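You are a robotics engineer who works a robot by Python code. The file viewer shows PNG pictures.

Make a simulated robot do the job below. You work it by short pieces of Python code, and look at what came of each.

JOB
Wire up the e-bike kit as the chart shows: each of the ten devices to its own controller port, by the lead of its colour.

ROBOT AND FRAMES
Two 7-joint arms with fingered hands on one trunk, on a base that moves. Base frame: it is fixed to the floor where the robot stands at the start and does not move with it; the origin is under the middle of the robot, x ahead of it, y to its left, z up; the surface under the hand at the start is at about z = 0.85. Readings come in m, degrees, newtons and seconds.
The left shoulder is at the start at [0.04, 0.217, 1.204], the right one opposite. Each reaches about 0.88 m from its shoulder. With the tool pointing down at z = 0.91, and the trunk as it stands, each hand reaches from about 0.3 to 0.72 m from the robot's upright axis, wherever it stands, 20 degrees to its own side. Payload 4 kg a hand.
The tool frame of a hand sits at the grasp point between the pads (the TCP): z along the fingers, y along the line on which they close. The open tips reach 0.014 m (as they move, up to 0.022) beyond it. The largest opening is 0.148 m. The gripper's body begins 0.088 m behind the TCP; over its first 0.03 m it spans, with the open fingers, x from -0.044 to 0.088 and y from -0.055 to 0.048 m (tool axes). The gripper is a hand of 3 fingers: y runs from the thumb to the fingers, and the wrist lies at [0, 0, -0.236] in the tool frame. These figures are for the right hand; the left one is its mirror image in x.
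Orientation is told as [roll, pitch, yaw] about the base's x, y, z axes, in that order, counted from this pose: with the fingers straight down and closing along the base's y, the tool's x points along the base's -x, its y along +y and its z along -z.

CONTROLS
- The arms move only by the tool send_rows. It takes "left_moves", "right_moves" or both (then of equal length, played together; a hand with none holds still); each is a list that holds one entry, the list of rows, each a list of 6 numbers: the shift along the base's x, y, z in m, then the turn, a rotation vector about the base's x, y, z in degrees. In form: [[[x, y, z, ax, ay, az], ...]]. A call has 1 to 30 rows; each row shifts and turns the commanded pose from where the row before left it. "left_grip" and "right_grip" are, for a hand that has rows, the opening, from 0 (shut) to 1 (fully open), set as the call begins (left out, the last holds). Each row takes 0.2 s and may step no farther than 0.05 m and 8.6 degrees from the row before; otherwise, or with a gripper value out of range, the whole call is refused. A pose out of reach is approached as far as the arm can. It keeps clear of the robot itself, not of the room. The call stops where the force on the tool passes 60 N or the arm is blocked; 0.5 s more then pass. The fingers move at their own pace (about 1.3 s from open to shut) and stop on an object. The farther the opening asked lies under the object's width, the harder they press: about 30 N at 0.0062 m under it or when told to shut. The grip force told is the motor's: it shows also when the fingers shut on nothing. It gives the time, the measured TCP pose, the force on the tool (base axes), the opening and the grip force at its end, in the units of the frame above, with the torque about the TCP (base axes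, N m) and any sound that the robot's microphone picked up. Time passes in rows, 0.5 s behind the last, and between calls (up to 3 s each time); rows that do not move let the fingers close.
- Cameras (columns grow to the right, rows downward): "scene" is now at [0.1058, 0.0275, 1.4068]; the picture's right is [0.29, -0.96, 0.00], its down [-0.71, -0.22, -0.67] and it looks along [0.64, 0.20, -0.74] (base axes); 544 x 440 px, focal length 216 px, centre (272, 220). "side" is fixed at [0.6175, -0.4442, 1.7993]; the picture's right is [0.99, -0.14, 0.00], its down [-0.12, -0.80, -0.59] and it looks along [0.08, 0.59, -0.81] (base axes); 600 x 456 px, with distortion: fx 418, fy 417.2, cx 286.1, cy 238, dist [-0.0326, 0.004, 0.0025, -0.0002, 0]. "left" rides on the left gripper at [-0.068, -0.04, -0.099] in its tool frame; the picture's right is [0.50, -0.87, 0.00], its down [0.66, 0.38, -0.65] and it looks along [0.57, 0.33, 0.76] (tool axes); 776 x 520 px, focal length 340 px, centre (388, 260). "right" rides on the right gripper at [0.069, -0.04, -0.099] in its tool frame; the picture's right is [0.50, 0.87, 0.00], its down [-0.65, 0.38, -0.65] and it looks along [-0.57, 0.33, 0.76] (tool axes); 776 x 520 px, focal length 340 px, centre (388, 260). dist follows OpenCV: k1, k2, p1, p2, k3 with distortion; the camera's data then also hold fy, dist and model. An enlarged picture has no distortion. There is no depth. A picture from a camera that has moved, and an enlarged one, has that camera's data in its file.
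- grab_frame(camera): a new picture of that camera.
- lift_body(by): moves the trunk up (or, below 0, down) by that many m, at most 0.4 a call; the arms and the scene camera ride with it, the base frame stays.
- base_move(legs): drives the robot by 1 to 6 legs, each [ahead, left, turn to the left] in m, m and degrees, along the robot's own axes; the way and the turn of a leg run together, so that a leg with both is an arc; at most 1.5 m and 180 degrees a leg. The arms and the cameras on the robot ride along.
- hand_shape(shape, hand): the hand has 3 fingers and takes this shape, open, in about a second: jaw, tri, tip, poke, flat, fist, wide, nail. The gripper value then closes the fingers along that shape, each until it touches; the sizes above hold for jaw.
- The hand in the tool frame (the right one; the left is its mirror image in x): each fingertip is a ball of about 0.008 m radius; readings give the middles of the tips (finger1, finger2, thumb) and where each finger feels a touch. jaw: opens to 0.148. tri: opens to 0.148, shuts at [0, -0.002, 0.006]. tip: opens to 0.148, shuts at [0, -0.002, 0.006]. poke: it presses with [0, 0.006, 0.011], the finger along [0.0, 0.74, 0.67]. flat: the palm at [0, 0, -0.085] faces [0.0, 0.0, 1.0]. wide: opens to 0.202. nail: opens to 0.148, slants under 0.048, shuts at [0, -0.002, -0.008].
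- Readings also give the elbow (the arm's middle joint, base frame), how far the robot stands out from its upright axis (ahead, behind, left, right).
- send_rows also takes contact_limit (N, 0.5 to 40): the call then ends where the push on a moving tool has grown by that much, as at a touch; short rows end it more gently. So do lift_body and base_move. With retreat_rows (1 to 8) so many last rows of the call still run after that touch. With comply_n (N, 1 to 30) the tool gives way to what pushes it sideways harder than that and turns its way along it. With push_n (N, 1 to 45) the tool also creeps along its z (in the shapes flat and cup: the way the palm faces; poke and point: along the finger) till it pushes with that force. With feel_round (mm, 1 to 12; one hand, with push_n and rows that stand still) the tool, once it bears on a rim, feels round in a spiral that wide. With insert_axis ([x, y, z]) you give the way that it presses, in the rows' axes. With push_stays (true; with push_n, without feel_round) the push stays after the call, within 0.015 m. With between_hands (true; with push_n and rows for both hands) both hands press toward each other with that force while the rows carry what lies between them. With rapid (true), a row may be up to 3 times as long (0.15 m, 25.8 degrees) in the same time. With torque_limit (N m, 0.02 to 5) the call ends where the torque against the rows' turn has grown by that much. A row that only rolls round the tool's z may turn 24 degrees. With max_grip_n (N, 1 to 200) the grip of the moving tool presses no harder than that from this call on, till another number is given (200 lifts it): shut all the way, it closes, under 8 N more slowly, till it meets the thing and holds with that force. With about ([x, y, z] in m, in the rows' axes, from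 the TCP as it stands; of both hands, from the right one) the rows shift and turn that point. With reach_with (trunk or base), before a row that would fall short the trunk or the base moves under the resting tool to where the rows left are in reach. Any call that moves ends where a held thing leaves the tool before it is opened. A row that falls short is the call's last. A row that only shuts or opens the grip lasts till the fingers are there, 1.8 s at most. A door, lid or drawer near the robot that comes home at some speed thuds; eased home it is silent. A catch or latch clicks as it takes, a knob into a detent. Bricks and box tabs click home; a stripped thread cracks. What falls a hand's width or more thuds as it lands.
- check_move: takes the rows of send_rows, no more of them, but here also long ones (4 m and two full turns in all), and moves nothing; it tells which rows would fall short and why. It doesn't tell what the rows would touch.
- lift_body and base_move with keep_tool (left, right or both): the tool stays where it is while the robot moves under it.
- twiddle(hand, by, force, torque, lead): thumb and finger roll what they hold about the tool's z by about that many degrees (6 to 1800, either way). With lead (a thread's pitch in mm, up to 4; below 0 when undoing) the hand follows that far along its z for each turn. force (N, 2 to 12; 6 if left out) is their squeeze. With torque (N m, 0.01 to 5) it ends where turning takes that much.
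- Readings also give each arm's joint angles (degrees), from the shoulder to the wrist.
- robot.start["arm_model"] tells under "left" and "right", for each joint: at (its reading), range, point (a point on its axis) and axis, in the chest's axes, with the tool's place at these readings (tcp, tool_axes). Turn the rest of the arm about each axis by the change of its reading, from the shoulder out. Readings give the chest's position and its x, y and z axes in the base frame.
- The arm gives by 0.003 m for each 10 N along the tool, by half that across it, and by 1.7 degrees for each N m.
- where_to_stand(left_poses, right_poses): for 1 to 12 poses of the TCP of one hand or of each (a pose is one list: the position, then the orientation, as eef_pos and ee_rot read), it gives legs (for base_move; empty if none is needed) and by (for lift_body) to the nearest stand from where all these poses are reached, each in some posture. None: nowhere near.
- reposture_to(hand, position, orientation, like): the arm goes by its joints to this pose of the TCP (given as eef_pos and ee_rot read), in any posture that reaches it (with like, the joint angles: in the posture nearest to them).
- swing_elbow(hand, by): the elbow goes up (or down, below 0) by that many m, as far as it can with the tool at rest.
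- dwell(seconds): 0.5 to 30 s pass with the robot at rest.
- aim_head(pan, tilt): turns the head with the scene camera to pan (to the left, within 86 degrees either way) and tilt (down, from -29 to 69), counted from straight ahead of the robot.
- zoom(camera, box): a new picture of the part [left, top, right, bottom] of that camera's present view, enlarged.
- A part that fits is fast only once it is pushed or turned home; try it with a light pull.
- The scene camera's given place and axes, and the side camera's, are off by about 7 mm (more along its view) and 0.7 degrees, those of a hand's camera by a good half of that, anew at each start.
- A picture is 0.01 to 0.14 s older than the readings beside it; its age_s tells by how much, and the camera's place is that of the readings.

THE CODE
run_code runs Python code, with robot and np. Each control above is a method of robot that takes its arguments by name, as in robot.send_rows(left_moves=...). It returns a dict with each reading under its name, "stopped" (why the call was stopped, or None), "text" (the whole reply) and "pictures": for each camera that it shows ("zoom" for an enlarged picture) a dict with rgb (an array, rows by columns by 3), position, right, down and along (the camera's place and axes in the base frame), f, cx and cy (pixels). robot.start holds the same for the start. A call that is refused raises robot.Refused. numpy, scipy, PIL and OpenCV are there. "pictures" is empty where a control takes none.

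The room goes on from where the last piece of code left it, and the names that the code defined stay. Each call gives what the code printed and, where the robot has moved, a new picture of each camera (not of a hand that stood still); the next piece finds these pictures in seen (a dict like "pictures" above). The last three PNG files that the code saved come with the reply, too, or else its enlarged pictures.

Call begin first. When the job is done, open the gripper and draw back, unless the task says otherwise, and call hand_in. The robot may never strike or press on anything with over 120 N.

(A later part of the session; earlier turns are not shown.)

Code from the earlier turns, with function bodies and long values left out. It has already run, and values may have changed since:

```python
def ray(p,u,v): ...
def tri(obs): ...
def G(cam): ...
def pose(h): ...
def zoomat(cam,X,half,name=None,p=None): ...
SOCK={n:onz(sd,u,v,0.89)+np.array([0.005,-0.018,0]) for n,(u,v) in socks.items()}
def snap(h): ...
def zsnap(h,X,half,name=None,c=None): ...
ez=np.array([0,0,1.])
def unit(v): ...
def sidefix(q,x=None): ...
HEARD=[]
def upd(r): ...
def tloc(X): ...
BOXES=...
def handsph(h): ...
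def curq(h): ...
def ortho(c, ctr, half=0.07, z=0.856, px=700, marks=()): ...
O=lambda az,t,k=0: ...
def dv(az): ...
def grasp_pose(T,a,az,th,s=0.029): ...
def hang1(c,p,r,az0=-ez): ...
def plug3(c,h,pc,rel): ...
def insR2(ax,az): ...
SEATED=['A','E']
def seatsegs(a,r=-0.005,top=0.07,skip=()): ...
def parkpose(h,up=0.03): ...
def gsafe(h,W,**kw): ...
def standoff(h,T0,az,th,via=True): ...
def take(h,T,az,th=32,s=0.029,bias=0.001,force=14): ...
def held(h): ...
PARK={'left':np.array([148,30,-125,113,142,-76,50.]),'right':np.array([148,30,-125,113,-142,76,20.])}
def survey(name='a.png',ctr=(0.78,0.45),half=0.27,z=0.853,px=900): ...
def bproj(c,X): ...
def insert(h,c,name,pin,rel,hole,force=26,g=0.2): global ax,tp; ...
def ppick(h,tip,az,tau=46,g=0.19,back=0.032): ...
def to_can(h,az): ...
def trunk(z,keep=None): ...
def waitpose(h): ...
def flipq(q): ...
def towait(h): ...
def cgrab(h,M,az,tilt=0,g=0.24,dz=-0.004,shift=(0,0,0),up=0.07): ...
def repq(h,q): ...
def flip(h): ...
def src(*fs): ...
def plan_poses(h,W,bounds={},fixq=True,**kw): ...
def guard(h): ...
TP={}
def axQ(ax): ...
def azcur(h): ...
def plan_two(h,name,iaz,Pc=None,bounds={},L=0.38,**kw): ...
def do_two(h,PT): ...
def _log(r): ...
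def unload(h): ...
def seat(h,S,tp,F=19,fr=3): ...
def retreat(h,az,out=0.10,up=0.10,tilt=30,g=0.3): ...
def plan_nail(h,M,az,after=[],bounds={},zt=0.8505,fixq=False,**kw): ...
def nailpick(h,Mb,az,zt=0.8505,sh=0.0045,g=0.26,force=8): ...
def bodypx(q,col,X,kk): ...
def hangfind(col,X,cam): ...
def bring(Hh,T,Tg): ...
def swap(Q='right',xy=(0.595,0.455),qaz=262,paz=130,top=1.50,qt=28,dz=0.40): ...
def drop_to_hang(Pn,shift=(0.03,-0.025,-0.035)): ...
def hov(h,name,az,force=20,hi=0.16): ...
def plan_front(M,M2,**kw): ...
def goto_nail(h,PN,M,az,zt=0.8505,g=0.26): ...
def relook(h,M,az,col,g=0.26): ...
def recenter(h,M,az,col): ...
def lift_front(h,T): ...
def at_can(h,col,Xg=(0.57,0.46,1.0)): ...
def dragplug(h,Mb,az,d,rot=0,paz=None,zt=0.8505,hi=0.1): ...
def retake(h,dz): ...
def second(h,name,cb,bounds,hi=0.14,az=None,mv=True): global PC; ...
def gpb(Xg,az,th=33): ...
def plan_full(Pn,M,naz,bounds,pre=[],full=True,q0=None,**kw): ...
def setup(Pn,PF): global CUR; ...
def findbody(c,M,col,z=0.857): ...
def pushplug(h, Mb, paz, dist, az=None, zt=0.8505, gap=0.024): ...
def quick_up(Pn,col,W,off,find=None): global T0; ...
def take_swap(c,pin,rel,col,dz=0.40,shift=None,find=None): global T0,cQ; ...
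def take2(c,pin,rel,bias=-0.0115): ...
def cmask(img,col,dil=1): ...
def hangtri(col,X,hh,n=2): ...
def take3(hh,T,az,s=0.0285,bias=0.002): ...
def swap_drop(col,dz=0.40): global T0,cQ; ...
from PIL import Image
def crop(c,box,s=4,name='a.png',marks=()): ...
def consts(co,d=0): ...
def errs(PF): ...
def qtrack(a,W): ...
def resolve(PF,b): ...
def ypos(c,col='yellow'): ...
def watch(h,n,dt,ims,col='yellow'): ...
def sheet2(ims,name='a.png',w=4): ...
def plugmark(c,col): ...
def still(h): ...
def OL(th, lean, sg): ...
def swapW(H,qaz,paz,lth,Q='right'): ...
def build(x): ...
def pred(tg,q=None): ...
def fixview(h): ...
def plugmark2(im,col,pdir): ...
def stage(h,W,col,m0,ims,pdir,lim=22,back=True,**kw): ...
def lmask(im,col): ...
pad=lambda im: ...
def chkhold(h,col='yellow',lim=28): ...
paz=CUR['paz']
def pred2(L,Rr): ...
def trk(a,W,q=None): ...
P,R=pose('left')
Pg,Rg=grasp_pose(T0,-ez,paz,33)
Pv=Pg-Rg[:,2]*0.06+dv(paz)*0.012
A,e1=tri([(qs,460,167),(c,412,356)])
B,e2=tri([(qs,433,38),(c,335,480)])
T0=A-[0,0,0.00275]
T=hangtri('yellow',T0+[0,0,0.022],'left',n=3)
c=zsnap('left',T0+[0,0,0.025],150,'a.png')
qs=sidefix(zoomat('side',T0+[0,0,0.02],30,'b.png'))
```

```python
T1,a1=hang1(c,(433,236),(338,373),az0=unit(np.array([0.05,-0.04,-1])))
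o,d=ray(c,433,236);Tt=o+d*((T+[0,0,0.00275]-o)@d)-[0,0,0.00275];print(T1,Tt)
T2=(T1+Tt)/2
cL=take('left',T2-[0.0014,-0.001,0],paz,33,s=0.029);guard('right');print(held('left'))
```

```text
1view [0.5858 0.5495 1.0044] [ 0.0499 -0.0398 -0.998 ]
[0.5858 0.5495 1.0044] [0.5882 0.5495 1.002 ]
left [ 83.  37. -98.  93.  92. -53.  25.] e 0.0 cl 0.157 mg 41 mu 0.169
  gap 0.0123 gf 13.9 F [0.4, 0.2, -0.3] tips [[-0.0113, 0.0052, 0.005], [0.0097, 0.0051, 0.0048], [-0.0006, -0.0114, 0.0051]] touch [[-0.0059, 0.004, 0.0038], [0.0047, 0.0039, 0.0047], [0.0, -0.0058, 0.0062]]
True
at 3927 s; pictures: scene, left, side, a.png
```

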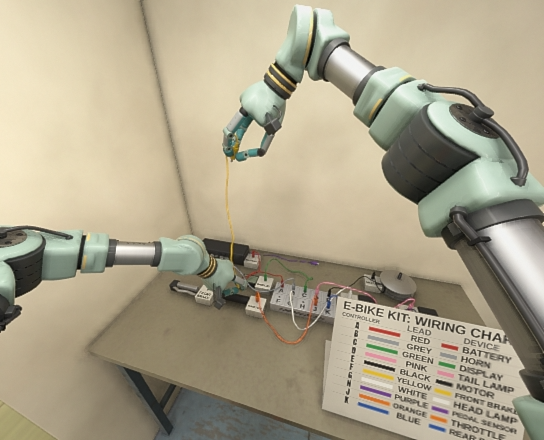

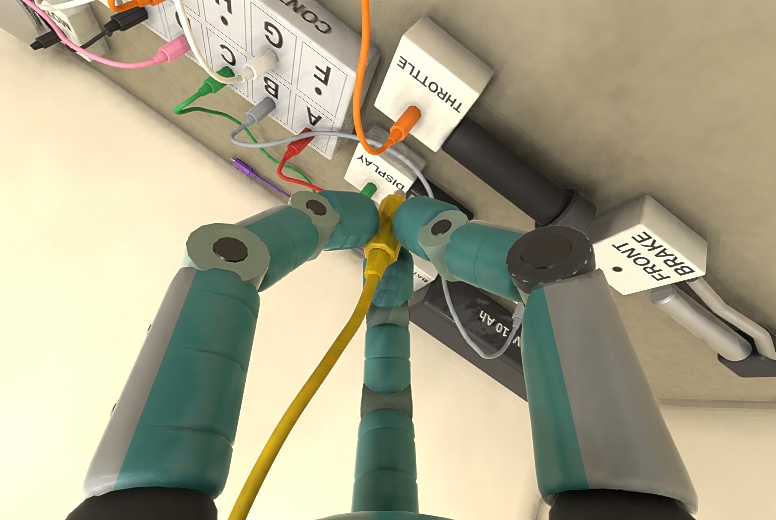

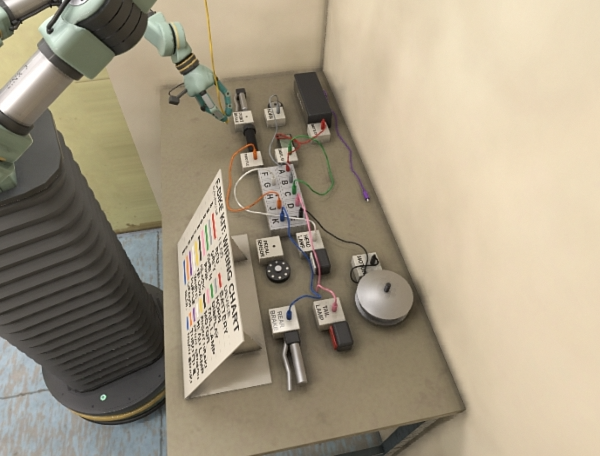

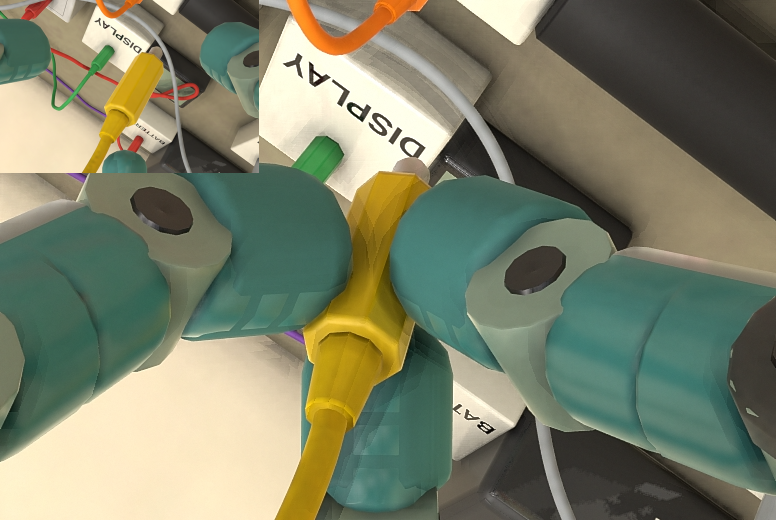

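```python
TP['left']=plug3(cL,'left',(411,176),(330,416))
PT=plan_two('left','fbrake',(120,190),Pc=(0.59,0.60,1.08),bounds=dict(ox=(0.58,0.72),oy=(0.42,0.58),oz=(1.12,1.28),bh=(-30,40),by=(0.3,0.62)))
print(PT['x'])
st=PT['steps']
for s in st: print({k:(np.round(v[0],3) if isinstance(v,tuple) else np.round(v,1)) for k,v in s.items()})
```

```text
tp [-0.0013 -0.0066  0.034 ] ax [-0.0104 -0.2649  0.9642] theta 15.4 grip from tip 0.03 [ 0.  -0.9  0.9  0.2]
score 46.3 mg 39 cl 0.060 mu 0.099 err 0.0000 b [ 0.06   0.311 11.322  1.184] {'bx': 0.02, 'by': 0.31, 'bh': 11.32, 'bz': 1.18, 'iaz': 135.59, 'ox': 0.64, 'oy': 0.45, 'oz': 1.15, 'od': 1.11, 'ot': 43.37}
   left [  95.   35. -106.   82.  118.  -62.    4.] [ 78.  35. -75.  53. 115. -94. -12.]
   right [102.  16. -81.  65. -95.  87. 129.] [ 98.  23. -78.  74. -88.  82. 125.]
{'bx': 0.01680465652806044, 'by': 0.3108661456588121, 'bh': 11.322413259273365, 'bz': 1.1840368144355338, 'iaz': 135.58961886247636, 'ox': 0.6359620191751894, 'oy': 0.4457140669742313, 'oz': 1.1470942857476518, 'od': 1.109820941423509, 'ot': 43.3731471099315}
{'b': array([ 0. ,  0.3, 18.2,  1.3]), 'left': array([0.59, 0.6 , 1.08]), 'qleft': array([  94.6,   35.2, -106.1,   81.7,  118.3,  -61.9,    3.8]), 'right': array([0.617, 0.489, 1.301]), 'qright': array([102.2,  15.6, -81.2,  64.9, -94.8,  87.4, 129.4])}
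{'b': array([ 0. ,  0.3, 18.2,  1.3]), 'left': array([0.59, 0.6 , 1.08]), 'qleft': array([ 90. ,  36. , -97.8,  81.7, 115. , -67.9,   6.6]), 'right': array([0.636, 0.446, 1.147]), 'qright': array([ 82.4,  27.2, -78.8,  77. , -94.8,  68.4, 128. ])}
{'b': array([ 0.1,  0.3, 18.2,  1.3]), 'left': array([0.59, 0.6 , 1.08]), 'qleft': array([ 88.4,  35.6, -94.9,  91.3, 107.9, -69.5,  19.1]), 'right': array([0.636, 0.446, 1.147]), 'qright': array([ 81.4,  35.4, -78.5,  87.8, -95.3,  67.6, 131.3])}
{'b': array([ 0.1,  0.3, 14.8,  1.3]), 'left': array([0.59, 0.6 , 1.08]), 'qleft': array([ 86. ,  40.8, -91.3,  94.9, 106.1, -72.3,  22.1]), 'right': array([0.636, 0.446, 1.147]), 'qright': array([ 82. ,  30.2, -79.1,  83.8, -94.4,  68.3, 128.6])}
{'b': array([ 0.1,  0.3, 11.3,  1.3]), 'left': array([0.59, 0.6 , 1.08]), 'qleft': array([ 84. ,  45.9, -88.4,  98.2, 104.8, -74.2,  24.6]), 'right': array([0.636, 0.446, 1.147]), 'qright': array([ 82.7,  25.1, -79.8,  79.7, -93.2,  69.1, 125.6])}
{'b': array([ 0.1,  0.3, 11.3,  1.2]), 'left': array([0.59, 0.6 , 1.08]), 'qleft': array([ 99.3,  44.7, -84.5,  95.4, 123.8, -91.1,  30. ]), 'right': array([0.636, 0.446, 1.147]), 'qright': array([ 97.7,  23. , -78.1,  74.2, -88. ,  81.7, 124.6])}
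{'b': array([ 0.1,  0.3, 11.3,  1.2]), 'left': array([0.656, 0.733, 0.986]), 'qleft': array([  88.1,   35.6,  -79.2,   53.9,  123.8, -102. ,   -6.2]), 'qright': array([ 97.7,  23. , -78.1,  74.2, -88. ,  81.7, 124.6])}
{'b': array([ 0.1,  0.3, 11.3,  1.2]), 'left': array([0.656, 0.733, 0.902]), 'qleft': array([ 78.2,  34.8, -74.5,  52.9, 114.9, -94.4, -11.5]), 'qright': array([ 97.7,  23. , -78.1,  74.2, -88. ,  81.7, 124.6])}
at 3927 s; pictures: none, as the robot has not moved
```

```python
PT=plan_two('left','fbrake',(125,165),Pc=(0.62,0.68,1.07),bounds=dict(ox=(0.6,0.7),oy=(0.45,0.55),oz=(1.19,1.26),bh=(0,30),by=(0.28,0.45)))
st=PT['steps']
if pred2([st[0]['left'],st[1]['left']],[st[0]['right'],st[1]['right']]):
    do_two('left',PT)
    c=hov('left','fbrake',PT['x']['iaz'])
```

```text
score 46.3 mg 38 cl 0.060 mu 0.143 err 0.0000 b [ 0.064  0.31  15.665  1.246] {'bx': 0.01, 'by': 0.31, 'bh': 15.66, 'bz': 1.25, 'iaz': 156.31, 'ox': 0.65, 'oy': 0.48, 'oz': 1.19, 'od': 0.42, 'ot': 55.57}
   left [  91.   35. -104.   66.  121.  -64.   -0.] [ 73.  28. -76.  52. 104. -84.   6.]
   right [101.  15. -78.  63. -93.  84. 130.] [ 89.  30. -73.  82. -85.  67. 130.]
[ 0.17   0.143  0.127 41.571 26.416  0.   ] dist 0.308 [ 78.  35. -76.  66. 109. -81.   7.] [103.  16. -82.  63. -88.  81. 130.]
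[ 0.185  0.108  0.146 54.29  40.94   0.   ] dist 0.239 [ 73.  33. -64.  66. 104. -89.   9.] [ 83.  27. -78.  74. -82.  58. 124.]
base path tr 0.1 42
base [ 0.0661  0.3097 15.6     1.3373] None
trunk [0.07, 0.3144, 1.2447] None
[ 108.8   39.7 -114.3   85.   123.9  -63.8   14.9] [ 86.7  30.4 -67.3  83.  -89.7  71.4 130.6] [array([0.1299]), array([0.0508])]
left [ 74.  30. -73.  56. 104. -89.  10.] e 0.0 cl 0.119 mg 41 mu 0.186
left t 3956.2 pos [0.6524, 0.735, 0.9305] rot [15.3, 0.6, -113.6] F [-0.3, 0.4, 0.0] gap 0.0117 gf 20.1 stop None
  gap 0.0117 gf 20.1 F [-0.3, 0.4, 0.0] tips [[-0.0116, 0.0071, 0.0039], [0.0098, 0.0052, 0.0054], [-0.0004, -0.0102, 0.0042]] touch [[-0.0058, 0.0041, 0.0045], [0.0049, 0.0033, 0.0046], [-0.0001, -0.0043, 0.0053]]
hole [414.5041 187.9248] pin [396.0451 243.2496] rel [315.9552 480.5528]
at 3956 s; pictures: scene, right, left, side, a.png
```

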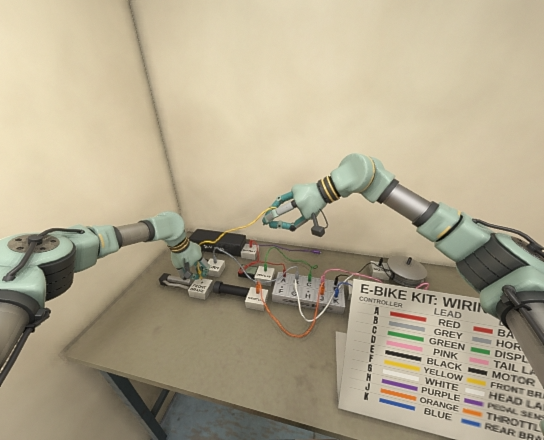

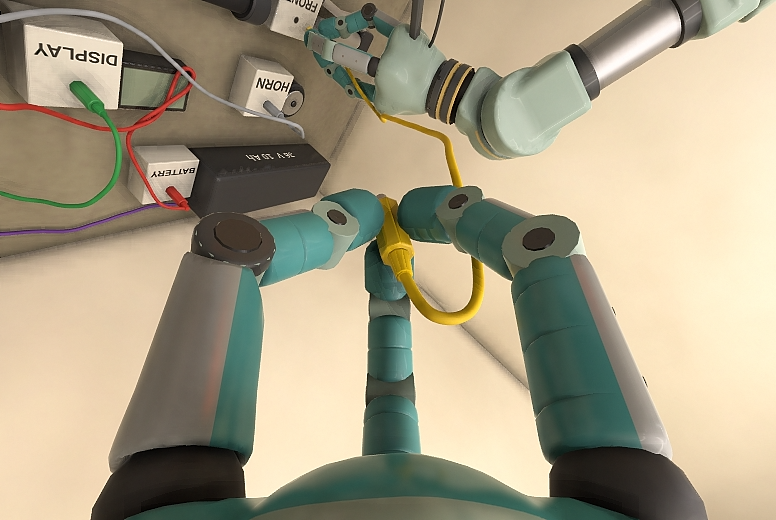

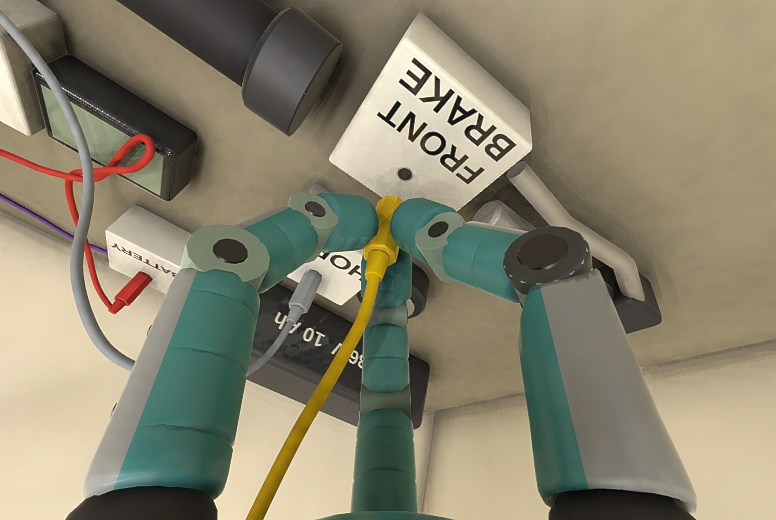

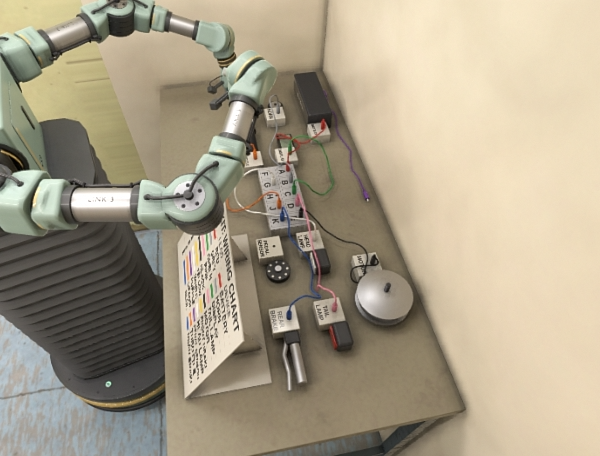

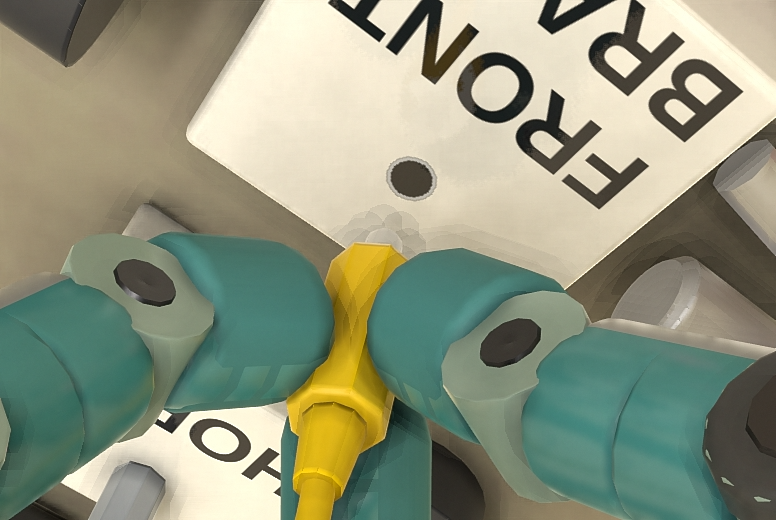

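```python
crop(c,(270,150,470,520),3,marks=[(384,247,18),(318,486,2),(411,178,23)])
```

```text
at 3956 s; pictures: a.png
```

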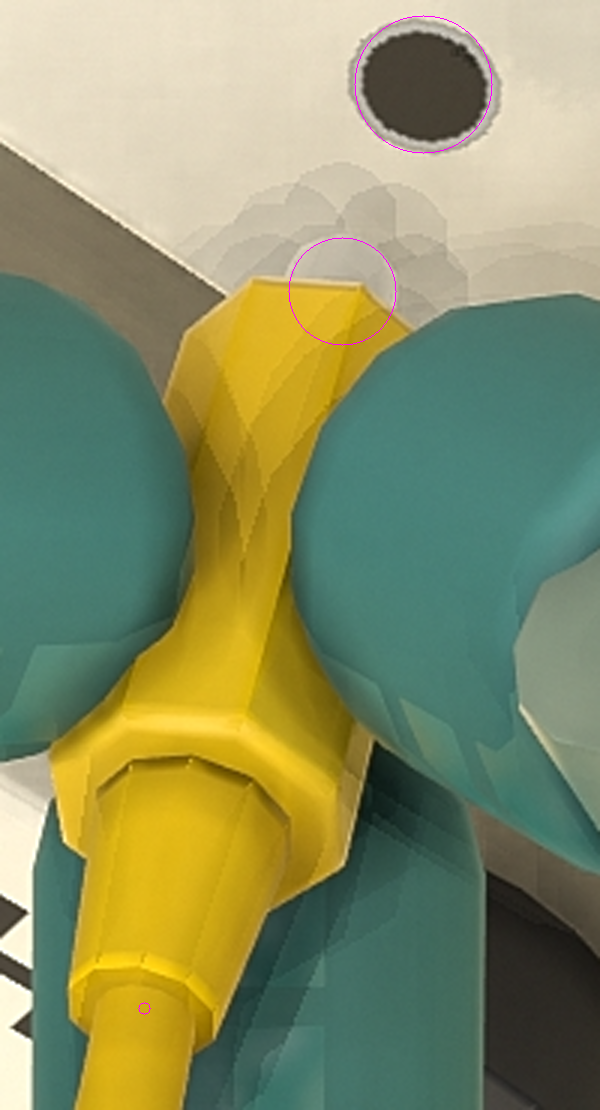

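```python
ok=insert('left',c,'fbrake',(383,246),(318,489),(411.5,178.5))
print(HEARD[-3:],held('right'))
```

```text
tp [-0.0021 -0.0047  0.0337] ax [-0.0362 -0.2232  0.9741] theta 13.1 grip from tip 0.0295 [ 0.  -1.1  1.2  0.2]
hole px [411.5 178.5] vs map [-0.001  -0.0014  0.    ] tip-hole [0.0026 0.0001 0.0115] tilt [ 2.2  1.6 -0. ]
stop stopped in row 14 (left hand): the force on the tool changed by as muc tip rel [-0.001  -0.0028 -0.005 ] F [0.22, 0.52, -0.2]
  gap 0.0119 gf 25.2 F [-0.8, 0.1, -1.3] tips [[-0.0095, 0.0062, 0.0031], [0.0089, 0.0064, 0.0051], [-0.0004, -0.0102, 0.0042]] touch [[-0.0056, 0.0044, 0.0039], [0.0054, 0.0039, 0.004], [-0.0001, -0.005, 0.0052]]
   HEARD snap
push 19 tip rel [ 0.0004 -0.0013 -0.0137] [-3.6, 1.2, 17.3]
  gap 0.0132 gf 26.4 F [0.1, 1.4, 2.9] tips [[-0.0107, 0.0058, 0.0032], [0.01, 0.0056, 0.0051], [0.0003, -0.0095, 0.0041]] touch [[-0.0051, 0.0039, 0.0041], [0.0055, 0.0041, 0.0041], [0.0002, -0.0047, 0.0049]]
left t 3973.7 pos [0.6521, 0.7343, 0.9961] rot [12.8, 1.9, -113.8] F [0.5, 1.1, -0.3] gap 0.0305 gf 0.1 stop None
fbrake SEATED
[(3695.5, 'thud, thud'), (3783.4, 'thud'), (3964.0, 'snap')] True
at 3974 s; pictures: scene, left, side
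```

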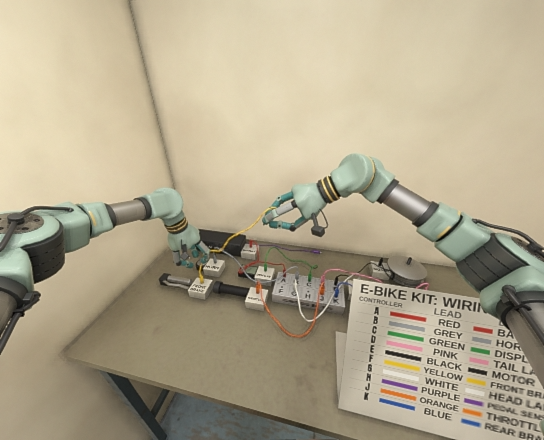

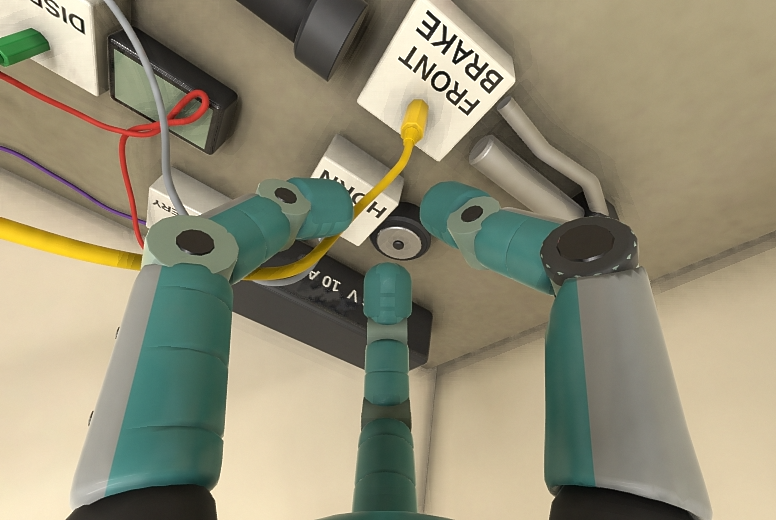

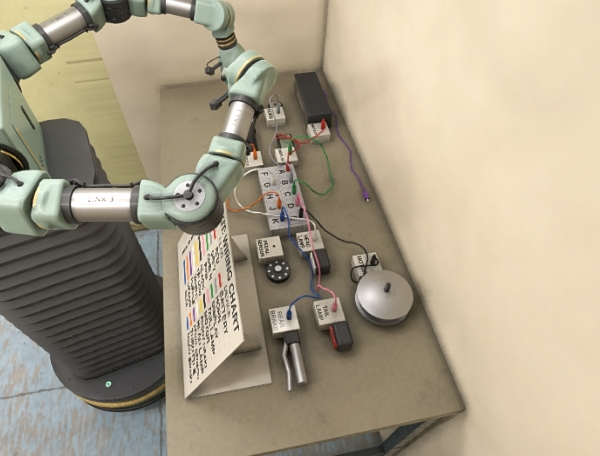

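```python
r=retreat('left',150,0.13,0.10,tilt=25,g=0.35);guard('right')
print(azcur('right'),pose('right')[0])
q=zoomat('scene',np.array([0.70,0.47,0.91]),40,'a.png')
```

```text
left [ 90.  58. -78.  85. 125. -94.   9.] e 0.0 cl 0.065 mg 39 mu 0.211
left t 3981.6 pos [0.5381, 0.7989, 1.0966] rot [25.0, 0.2, -119.7] F [-0.1, -0.4, 1.2] gap 0.0522 gf 0.1 stop None
273.8090012873641 [0.644  0.4724 1.196 ]
at 3982 s; pictures: scene, left, side, a.png
```

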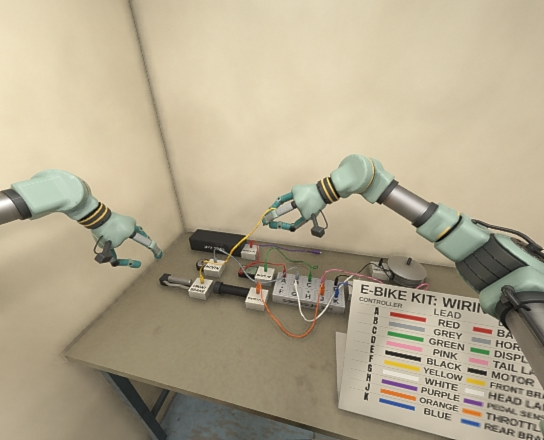

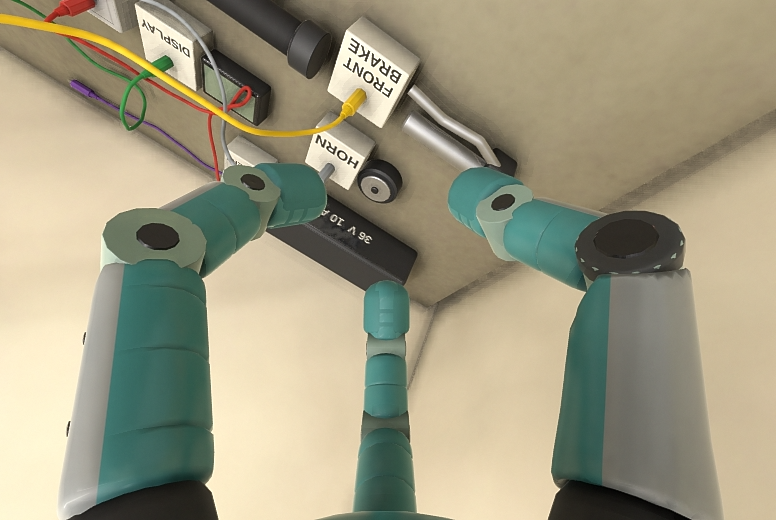

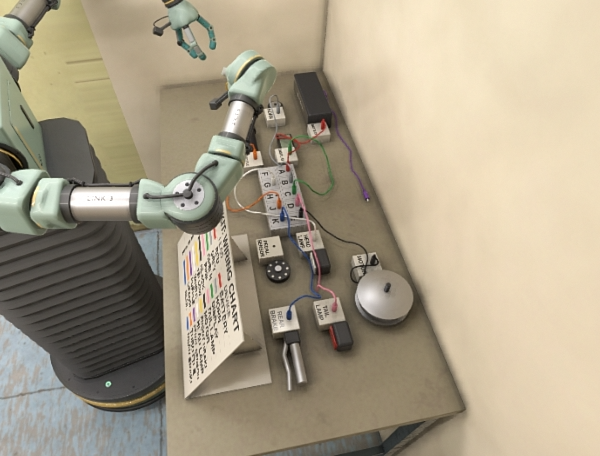

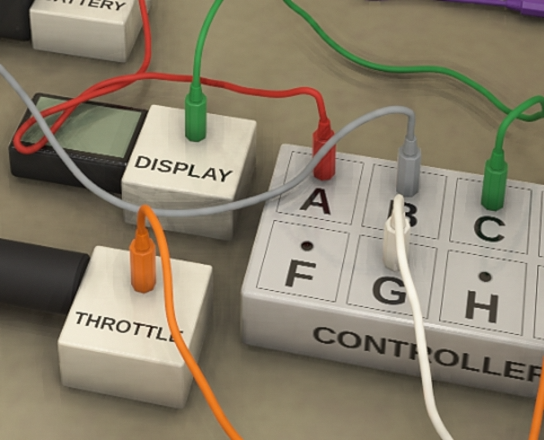

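```python
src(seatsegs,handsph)
def fingerclear(h,name,az,tp,ax):
    Ri=insR2(ax,az);Pi=np.array(SOCK[name])+[0,0,-0.011]-Ri@tp;_,fin=handsph(h);X=Pi+fin[:,:3]@Ri.T;out={}
    pts=np.vstack([np.linspace(np.c_[X,fin[:,3]][i],np.c_[X,fin[:,3]][i+1],6) for i in range(11) if i%4!=3])
    for n in SEATED:
        S=np.array(SOCK[n]);z=np.clip(pts[:,2],S[2],S[2]+0.045);d=np.linalg.norm(pts[:,:3]-np.c_[np.tile(S[:2],(len(z),1)),z],axis=1)-pts[:,3]-0.006
        if d.min()<0.025: out[n]=round(float(d.min()),3)
    return out
for az in range(255,345,10): print(az,fingerclear('right','F',az,*TP['right']))
```

```text
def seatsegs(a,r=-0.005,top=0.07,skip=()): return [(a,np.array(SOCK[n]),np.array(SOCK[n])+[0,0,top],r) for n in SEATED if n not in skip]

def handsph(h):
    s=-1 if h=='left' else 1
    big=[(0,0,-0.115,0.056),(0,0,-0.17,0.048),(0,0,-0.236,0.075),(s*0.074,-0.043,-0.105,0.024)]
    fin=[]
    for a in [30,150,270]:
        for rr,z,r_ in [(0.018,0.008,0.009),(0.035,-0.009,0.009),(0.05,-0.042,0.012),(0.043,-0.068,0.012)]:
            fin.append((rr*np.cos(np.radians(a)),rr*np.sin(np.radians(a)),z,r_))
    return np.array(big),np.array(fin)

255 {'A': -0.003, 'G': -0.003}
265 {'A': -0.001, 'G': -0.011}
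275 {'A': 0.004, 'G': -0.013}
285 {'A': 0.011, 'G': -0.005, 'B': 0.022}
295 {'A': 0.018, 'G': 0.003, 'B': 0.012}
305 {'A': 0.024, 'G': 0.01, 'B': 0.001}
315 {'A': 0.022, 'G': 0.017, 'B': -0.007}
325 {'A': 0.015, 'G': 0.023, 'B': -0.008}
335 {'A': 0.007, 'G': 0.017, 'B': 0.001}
at 3982 s; pictures: none, as the robot has not moved
```

```python
c=second('right','F',((0.64,0.71),(0.45,0.52),(1.08,1.17)),dict(bh=(10,31),by=(0.25,0.42)),az=302,mv=False)
print(azcur('right'))
```

```text
trunk [0.0703, 0.315, 1.3262] None
transit score 0.044 [[148.0, 30.0, -125.0, 113.0, 142.0, -76.0, 50.0]]
score 35.1 mg 39 cl 0.040 mu 1.000 err 0.0000 b [ 0.045  0.42  31.     1.333] {'bx': 0.03, 'by': 0.42, 'bh': 31.0, 'bz': 1.33, 'cx': 0.64, 'cy': 0.45, 'cz': 1.17, 'ct': 27.36, 'd1': 29.12, 'd2': 0.01}
   right [ 95.  19. -87.  68. -95.  91. 108.] [  71.   41.  -93.   59. -101.   76.   80.]
az0 273.70900128736406 az 302.8450719611902
right [ 95.  16. -92.  59. -90.  97.  85.] e 0.0 cl 0.113 mg 39 mu 0.156
base path tr 0.068 39
base [ 0.0421  0.4202 31.3     1.3292] None
[ 95.2  55.6 -89.4  84.8 -93.3  98.5  86.7] [ 95.  55. -90.  85. -93.  98.  87.] [0.1286]
right [  73.   43.  -92.   62. -102.   80.   80.] e 0.0 cl 0.05 mg 50 mu 0.37
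right t 4012.9 pos [0.705, 0.4452, 0.9303] rot [14.9, -0.9, 32.8] F [0.2, 0.4, -0.6] gap 0.0147 gf 20.0 stop None
  gap 0.0147 gf 20.0 F [0.2, 0.4, -0.6] tips [[0.0097, 0.0065, 0.004], [-0.01, 0.0049, 0.0038], [0.0005, -0.0111, 0.0038]] touch [[0.0064, 0.0038, 0.004], [-0.0054, 0.0029, 0.0032], [-0.0004, -0.006, 0.0048]]
hole [364.9061 186.0583] pin [377.0021 238.4314] rel [456.1041 478.7039]
303.03946024203674
at 4013 s; pictures: scene, right, left, side, a.png
```

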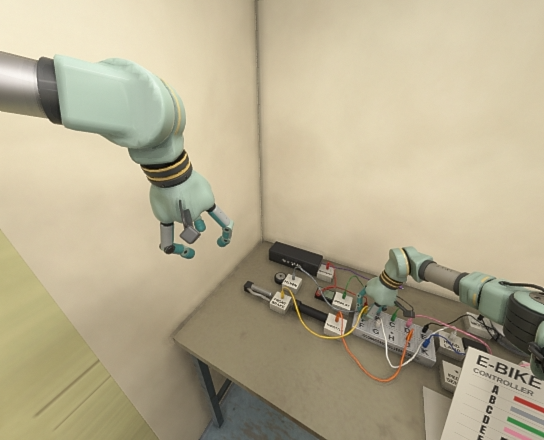

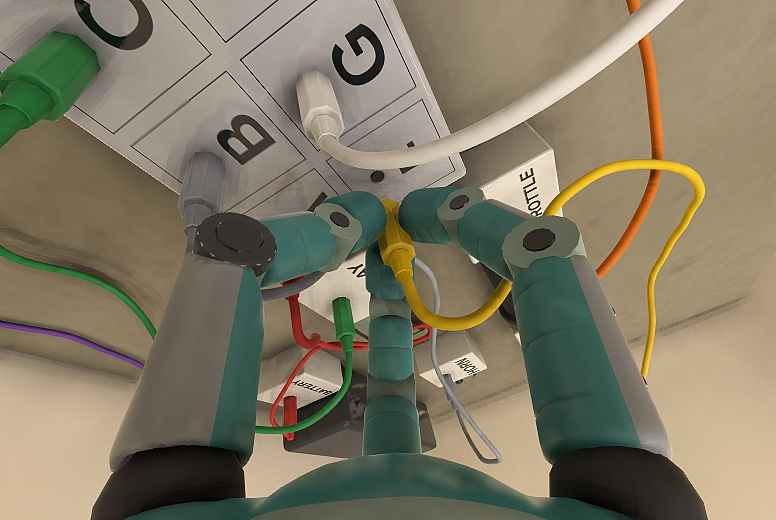

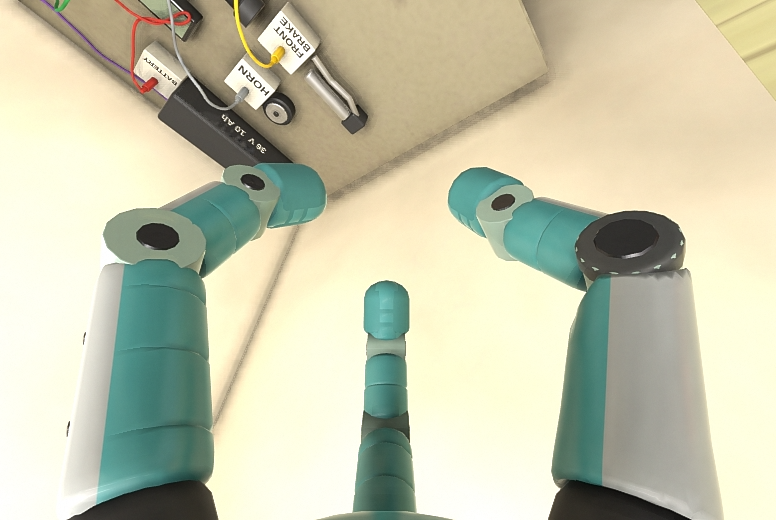

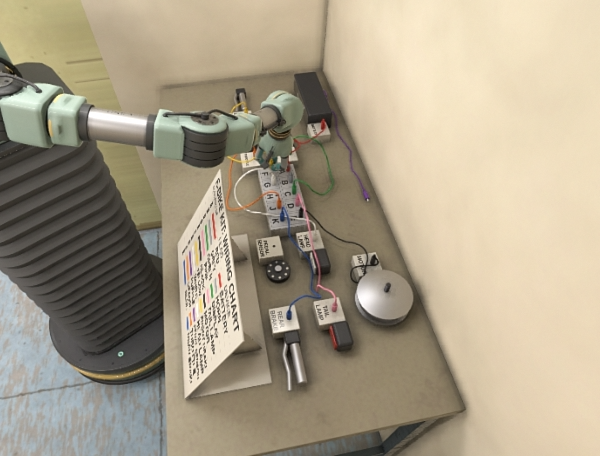

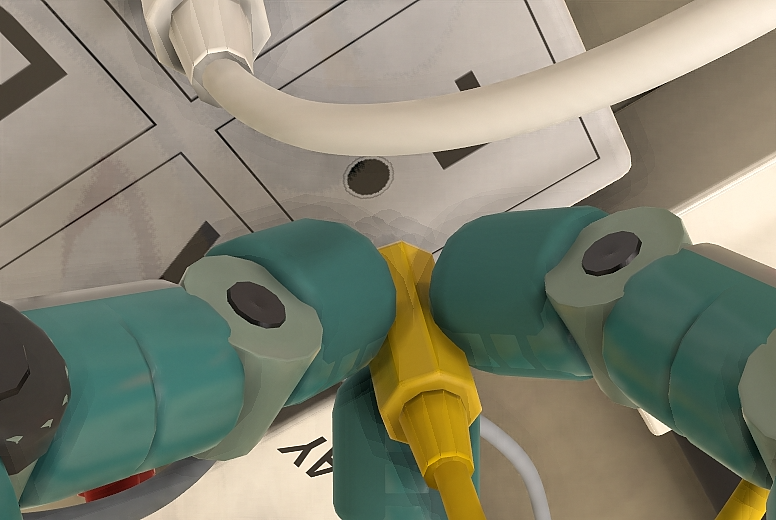

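```python
crop(c,(320,140,520,520),3,marks=[(388,256,17),(449,472,2),(368,177,23)])
```

```text
at 4013 s; pictures: a.png
```

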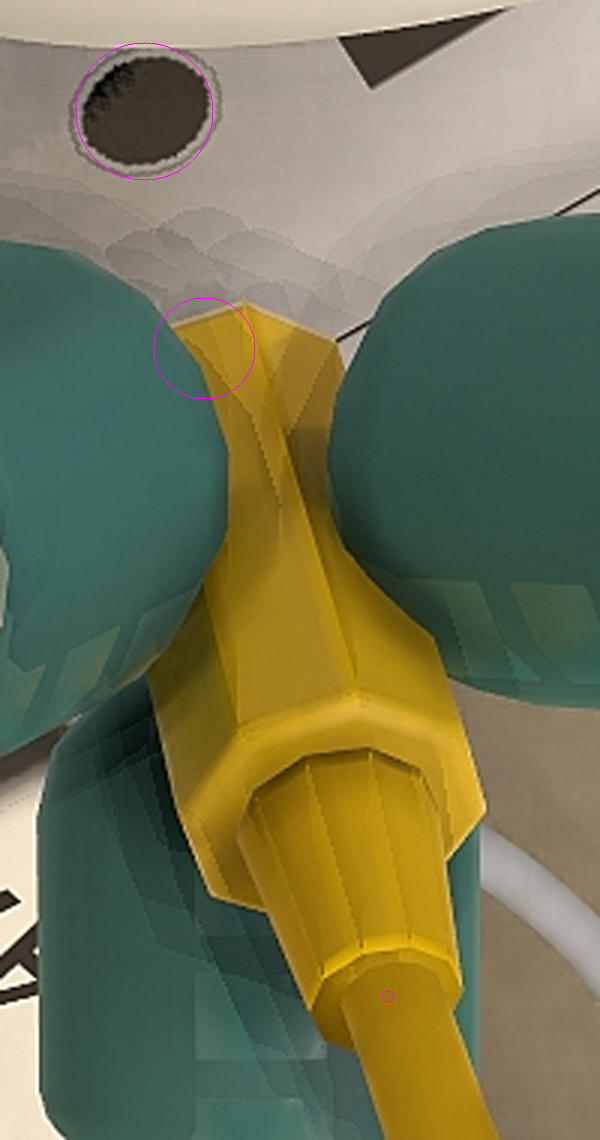

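```python
ok=insert('right',c,'F',(389,252),(449,472),(368.5,177.5))
print(HEARD[-3:])
```

```text
tp [-0.0001 -0.003   0.0292] ax [-0.0397 -0.1586  0.9865] theta 9.4 grip from tip 0.0254 [0.  1.  1.1 0.2]
hole px [368.5 177.5] vs map [-0.0012 -0.0011  0.    ] tip-hole [0.0016 0.0049 0.0093] tilt [-6.6 -0.4  0. ]
stop stopped in row 12 (right hand): the force on the tool changed by as mu tip rel [-0.0018 -0.001  -0.0049] F [0.62, 2.09, -0.57]
  gap 0.0147 gf 25.5 F [-0.2, 2.4, -1.0] tips [[0.0097, 0.0065, 0.004], [-0.0087, 0.0054, 0.003], [0.0004, -0.0105, 0.003]] touch [[0.0062, 0.0044, 0.0041], [-0.0055, 0.0042, 0.004], [0.0003, -0.0056, 0.0045]]
   HEARD snap
push 19 tip rel [-0.001  -0.0006 -0.0139] [-1.5, -0.6, 15.9]
  gap 0.0156 gf 25.7 F [1.2, 2.4, 1.8] tips [[0.0097, 0.0065, 0.004], [-0.0094, 0.0043, 0.0031], [0.0, -0.0107, 0.0035]] touch [[0.0059, 0.0034, 0.004], [-0.006, 0.0043, 0.0034], [-0.0008, -0.006, 0.0035]]
right t 4032.7 pos [0.7026, 0.4446, 0.9986] rot [9.3, 2.3, 32.6] F [0.5, -0.1, -0.8] gap 0.0295 gf 0.1 stop None
F SEATED
[(3783.4, 'thud'), (3964.0, 'snap'), (4021.2, 'snap')]
at 4033 s; pictures: scene, right, side
```

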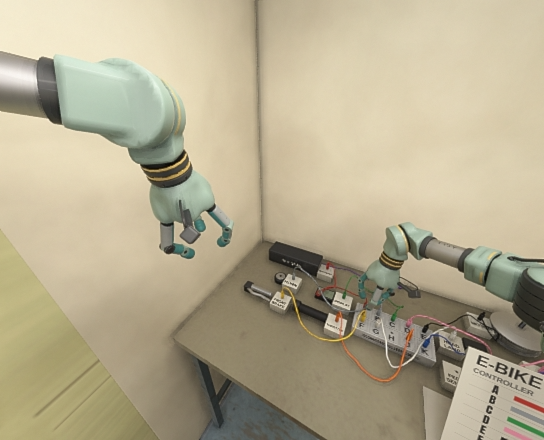

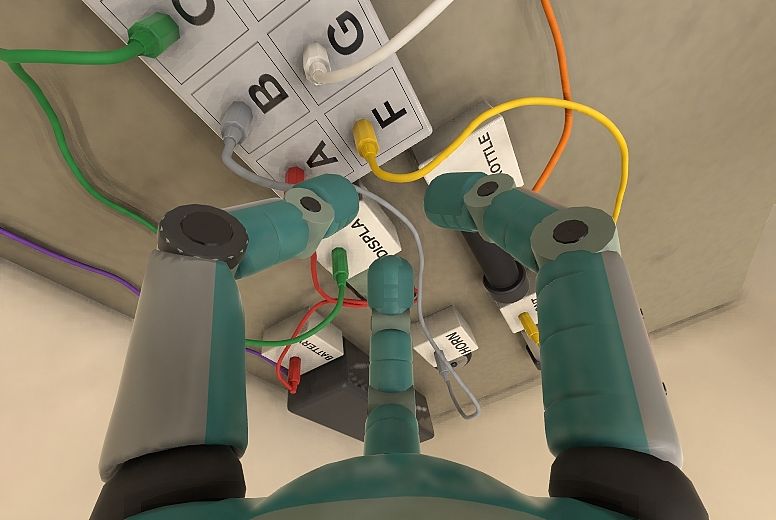

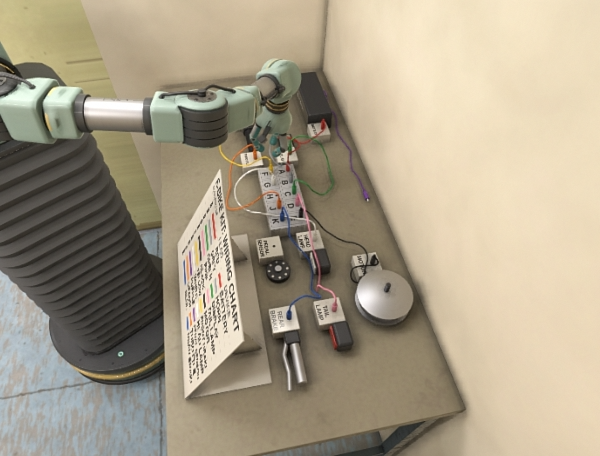

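```python
P,R=pose('right')
gsafe('right',[(P+[0,0,0.1],R),(np.array([0.78,0.44,1.2]),O(285,35))],step=0.015,grip=0.6)
c=snap('right')
Image.fromarray(ortho(zsnap('right',np.array([0.93,0.5,0.86]),200,None),(0.9,0.5),0.22,0.853,880)).save('b.png')
q=survey('a.png',(0.88,0.5),0.3,px=900)
```

```text
right [ 96.  43. -90.  39. -91. 107.  69.] e 0.0 cl 0.117 mg 27 mu 0.36
at 4037 s; pictures: scene, right, side, b.png, a.png
```

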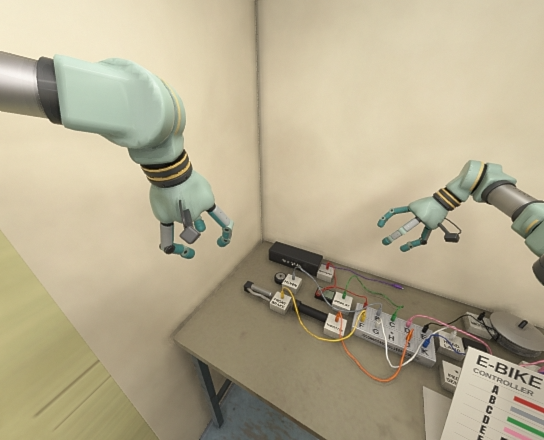

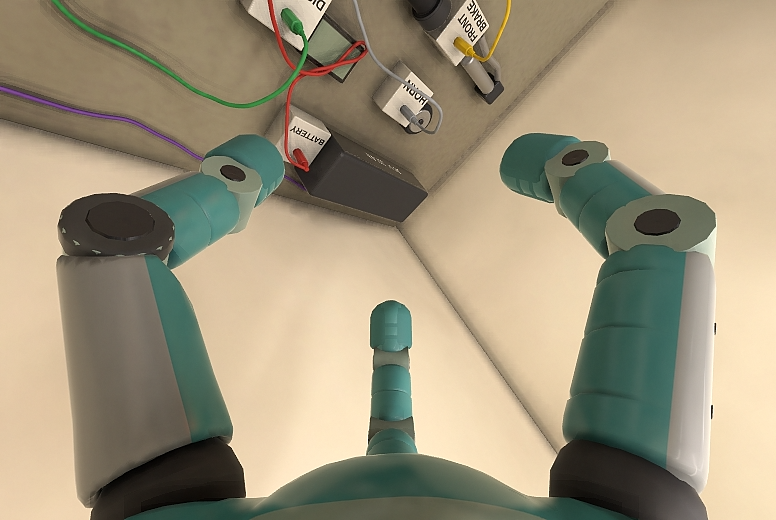

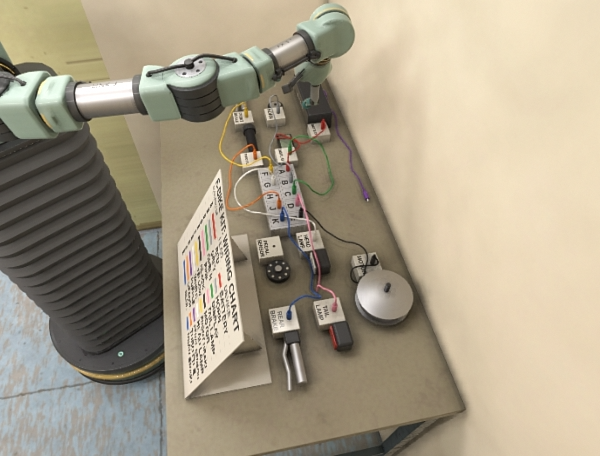

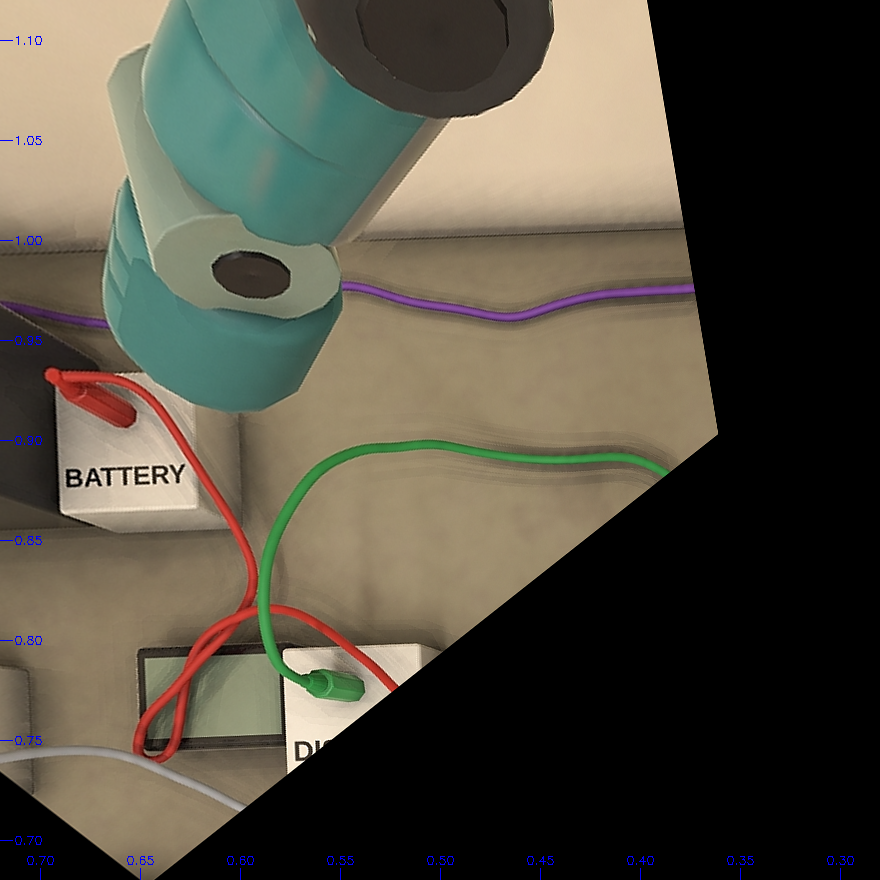

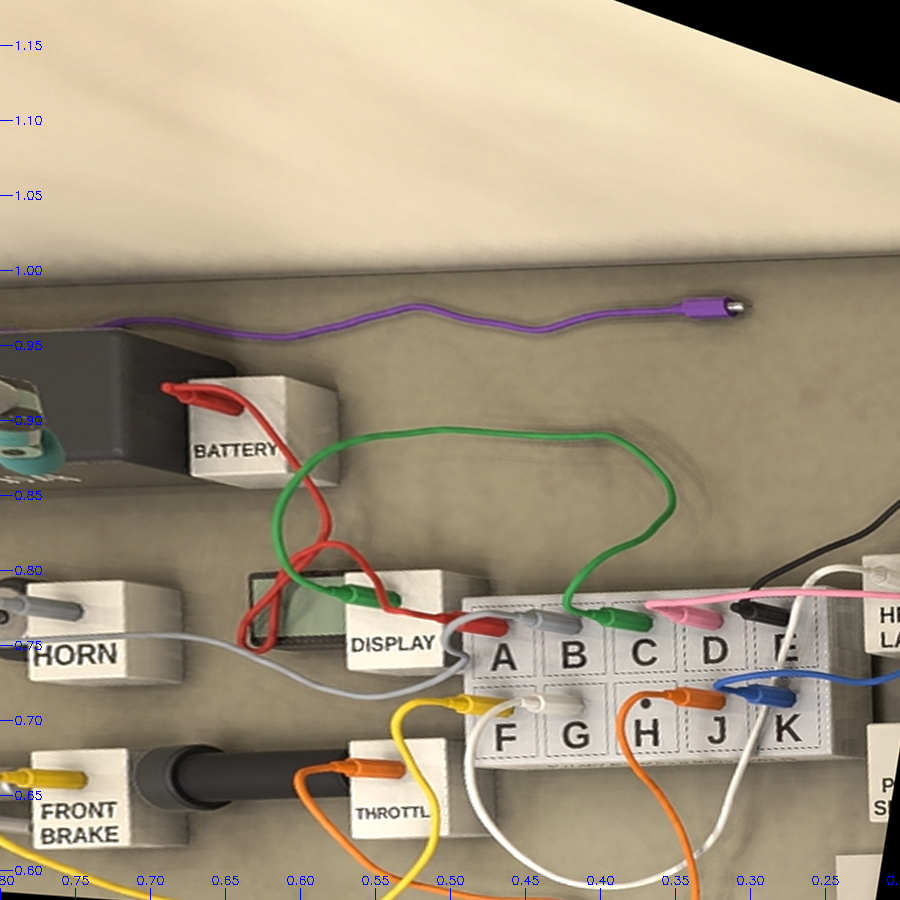

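```python
P,R=pose('right');gsafe('right',[(np.array([0.6,0.35,1.25]),O(290,35))],step=0.02)
r=upd(robot.hand_shape(shape='poke',hand='left'));print(r['left_fingertips'],r['left_finger_gap'])
q=zoomat('scene',pose('left')[0]+[0,0,0.04],70,'a.png');G('left');Image.fromarray(snap('left')['rgb']).save('b.png')
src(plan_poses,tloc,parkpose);print(PARK,BOXES)
```

```text
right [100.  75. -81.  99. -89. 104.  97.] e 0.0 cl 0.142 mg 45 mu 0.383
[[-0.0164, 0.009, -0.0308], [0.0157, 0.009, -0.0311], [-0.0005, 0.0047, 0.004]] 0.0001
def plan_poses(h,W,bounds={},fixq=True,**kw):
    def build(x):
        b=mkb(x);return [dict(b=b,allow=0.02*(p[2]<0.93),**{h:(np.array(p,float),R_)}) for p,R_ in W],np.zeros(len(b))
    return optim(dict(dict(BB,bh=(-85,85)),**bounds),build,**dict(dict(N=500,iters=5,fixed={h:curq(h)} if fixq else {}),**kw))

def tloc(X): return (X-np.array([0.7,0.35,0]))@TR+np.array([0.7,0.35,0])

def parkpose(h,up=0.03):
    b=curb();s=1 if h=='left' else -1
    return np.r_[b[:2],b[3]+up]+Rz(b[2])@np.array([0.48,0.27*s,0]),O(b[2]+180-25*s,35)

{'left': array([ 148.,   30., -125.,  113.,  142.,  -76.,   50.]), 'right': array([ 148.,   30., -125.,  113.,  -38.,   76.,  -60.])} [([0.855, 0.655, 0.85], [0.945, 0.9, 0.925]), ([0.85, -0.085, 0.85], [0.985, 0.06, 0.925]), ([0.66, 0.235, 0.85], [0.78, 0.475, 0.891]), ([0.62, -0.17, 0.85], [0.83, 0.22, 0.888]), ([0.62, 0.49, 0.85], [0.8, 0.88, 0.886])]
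at 4042 s; pictures: scene, right, left, side, a.png, b.png
```

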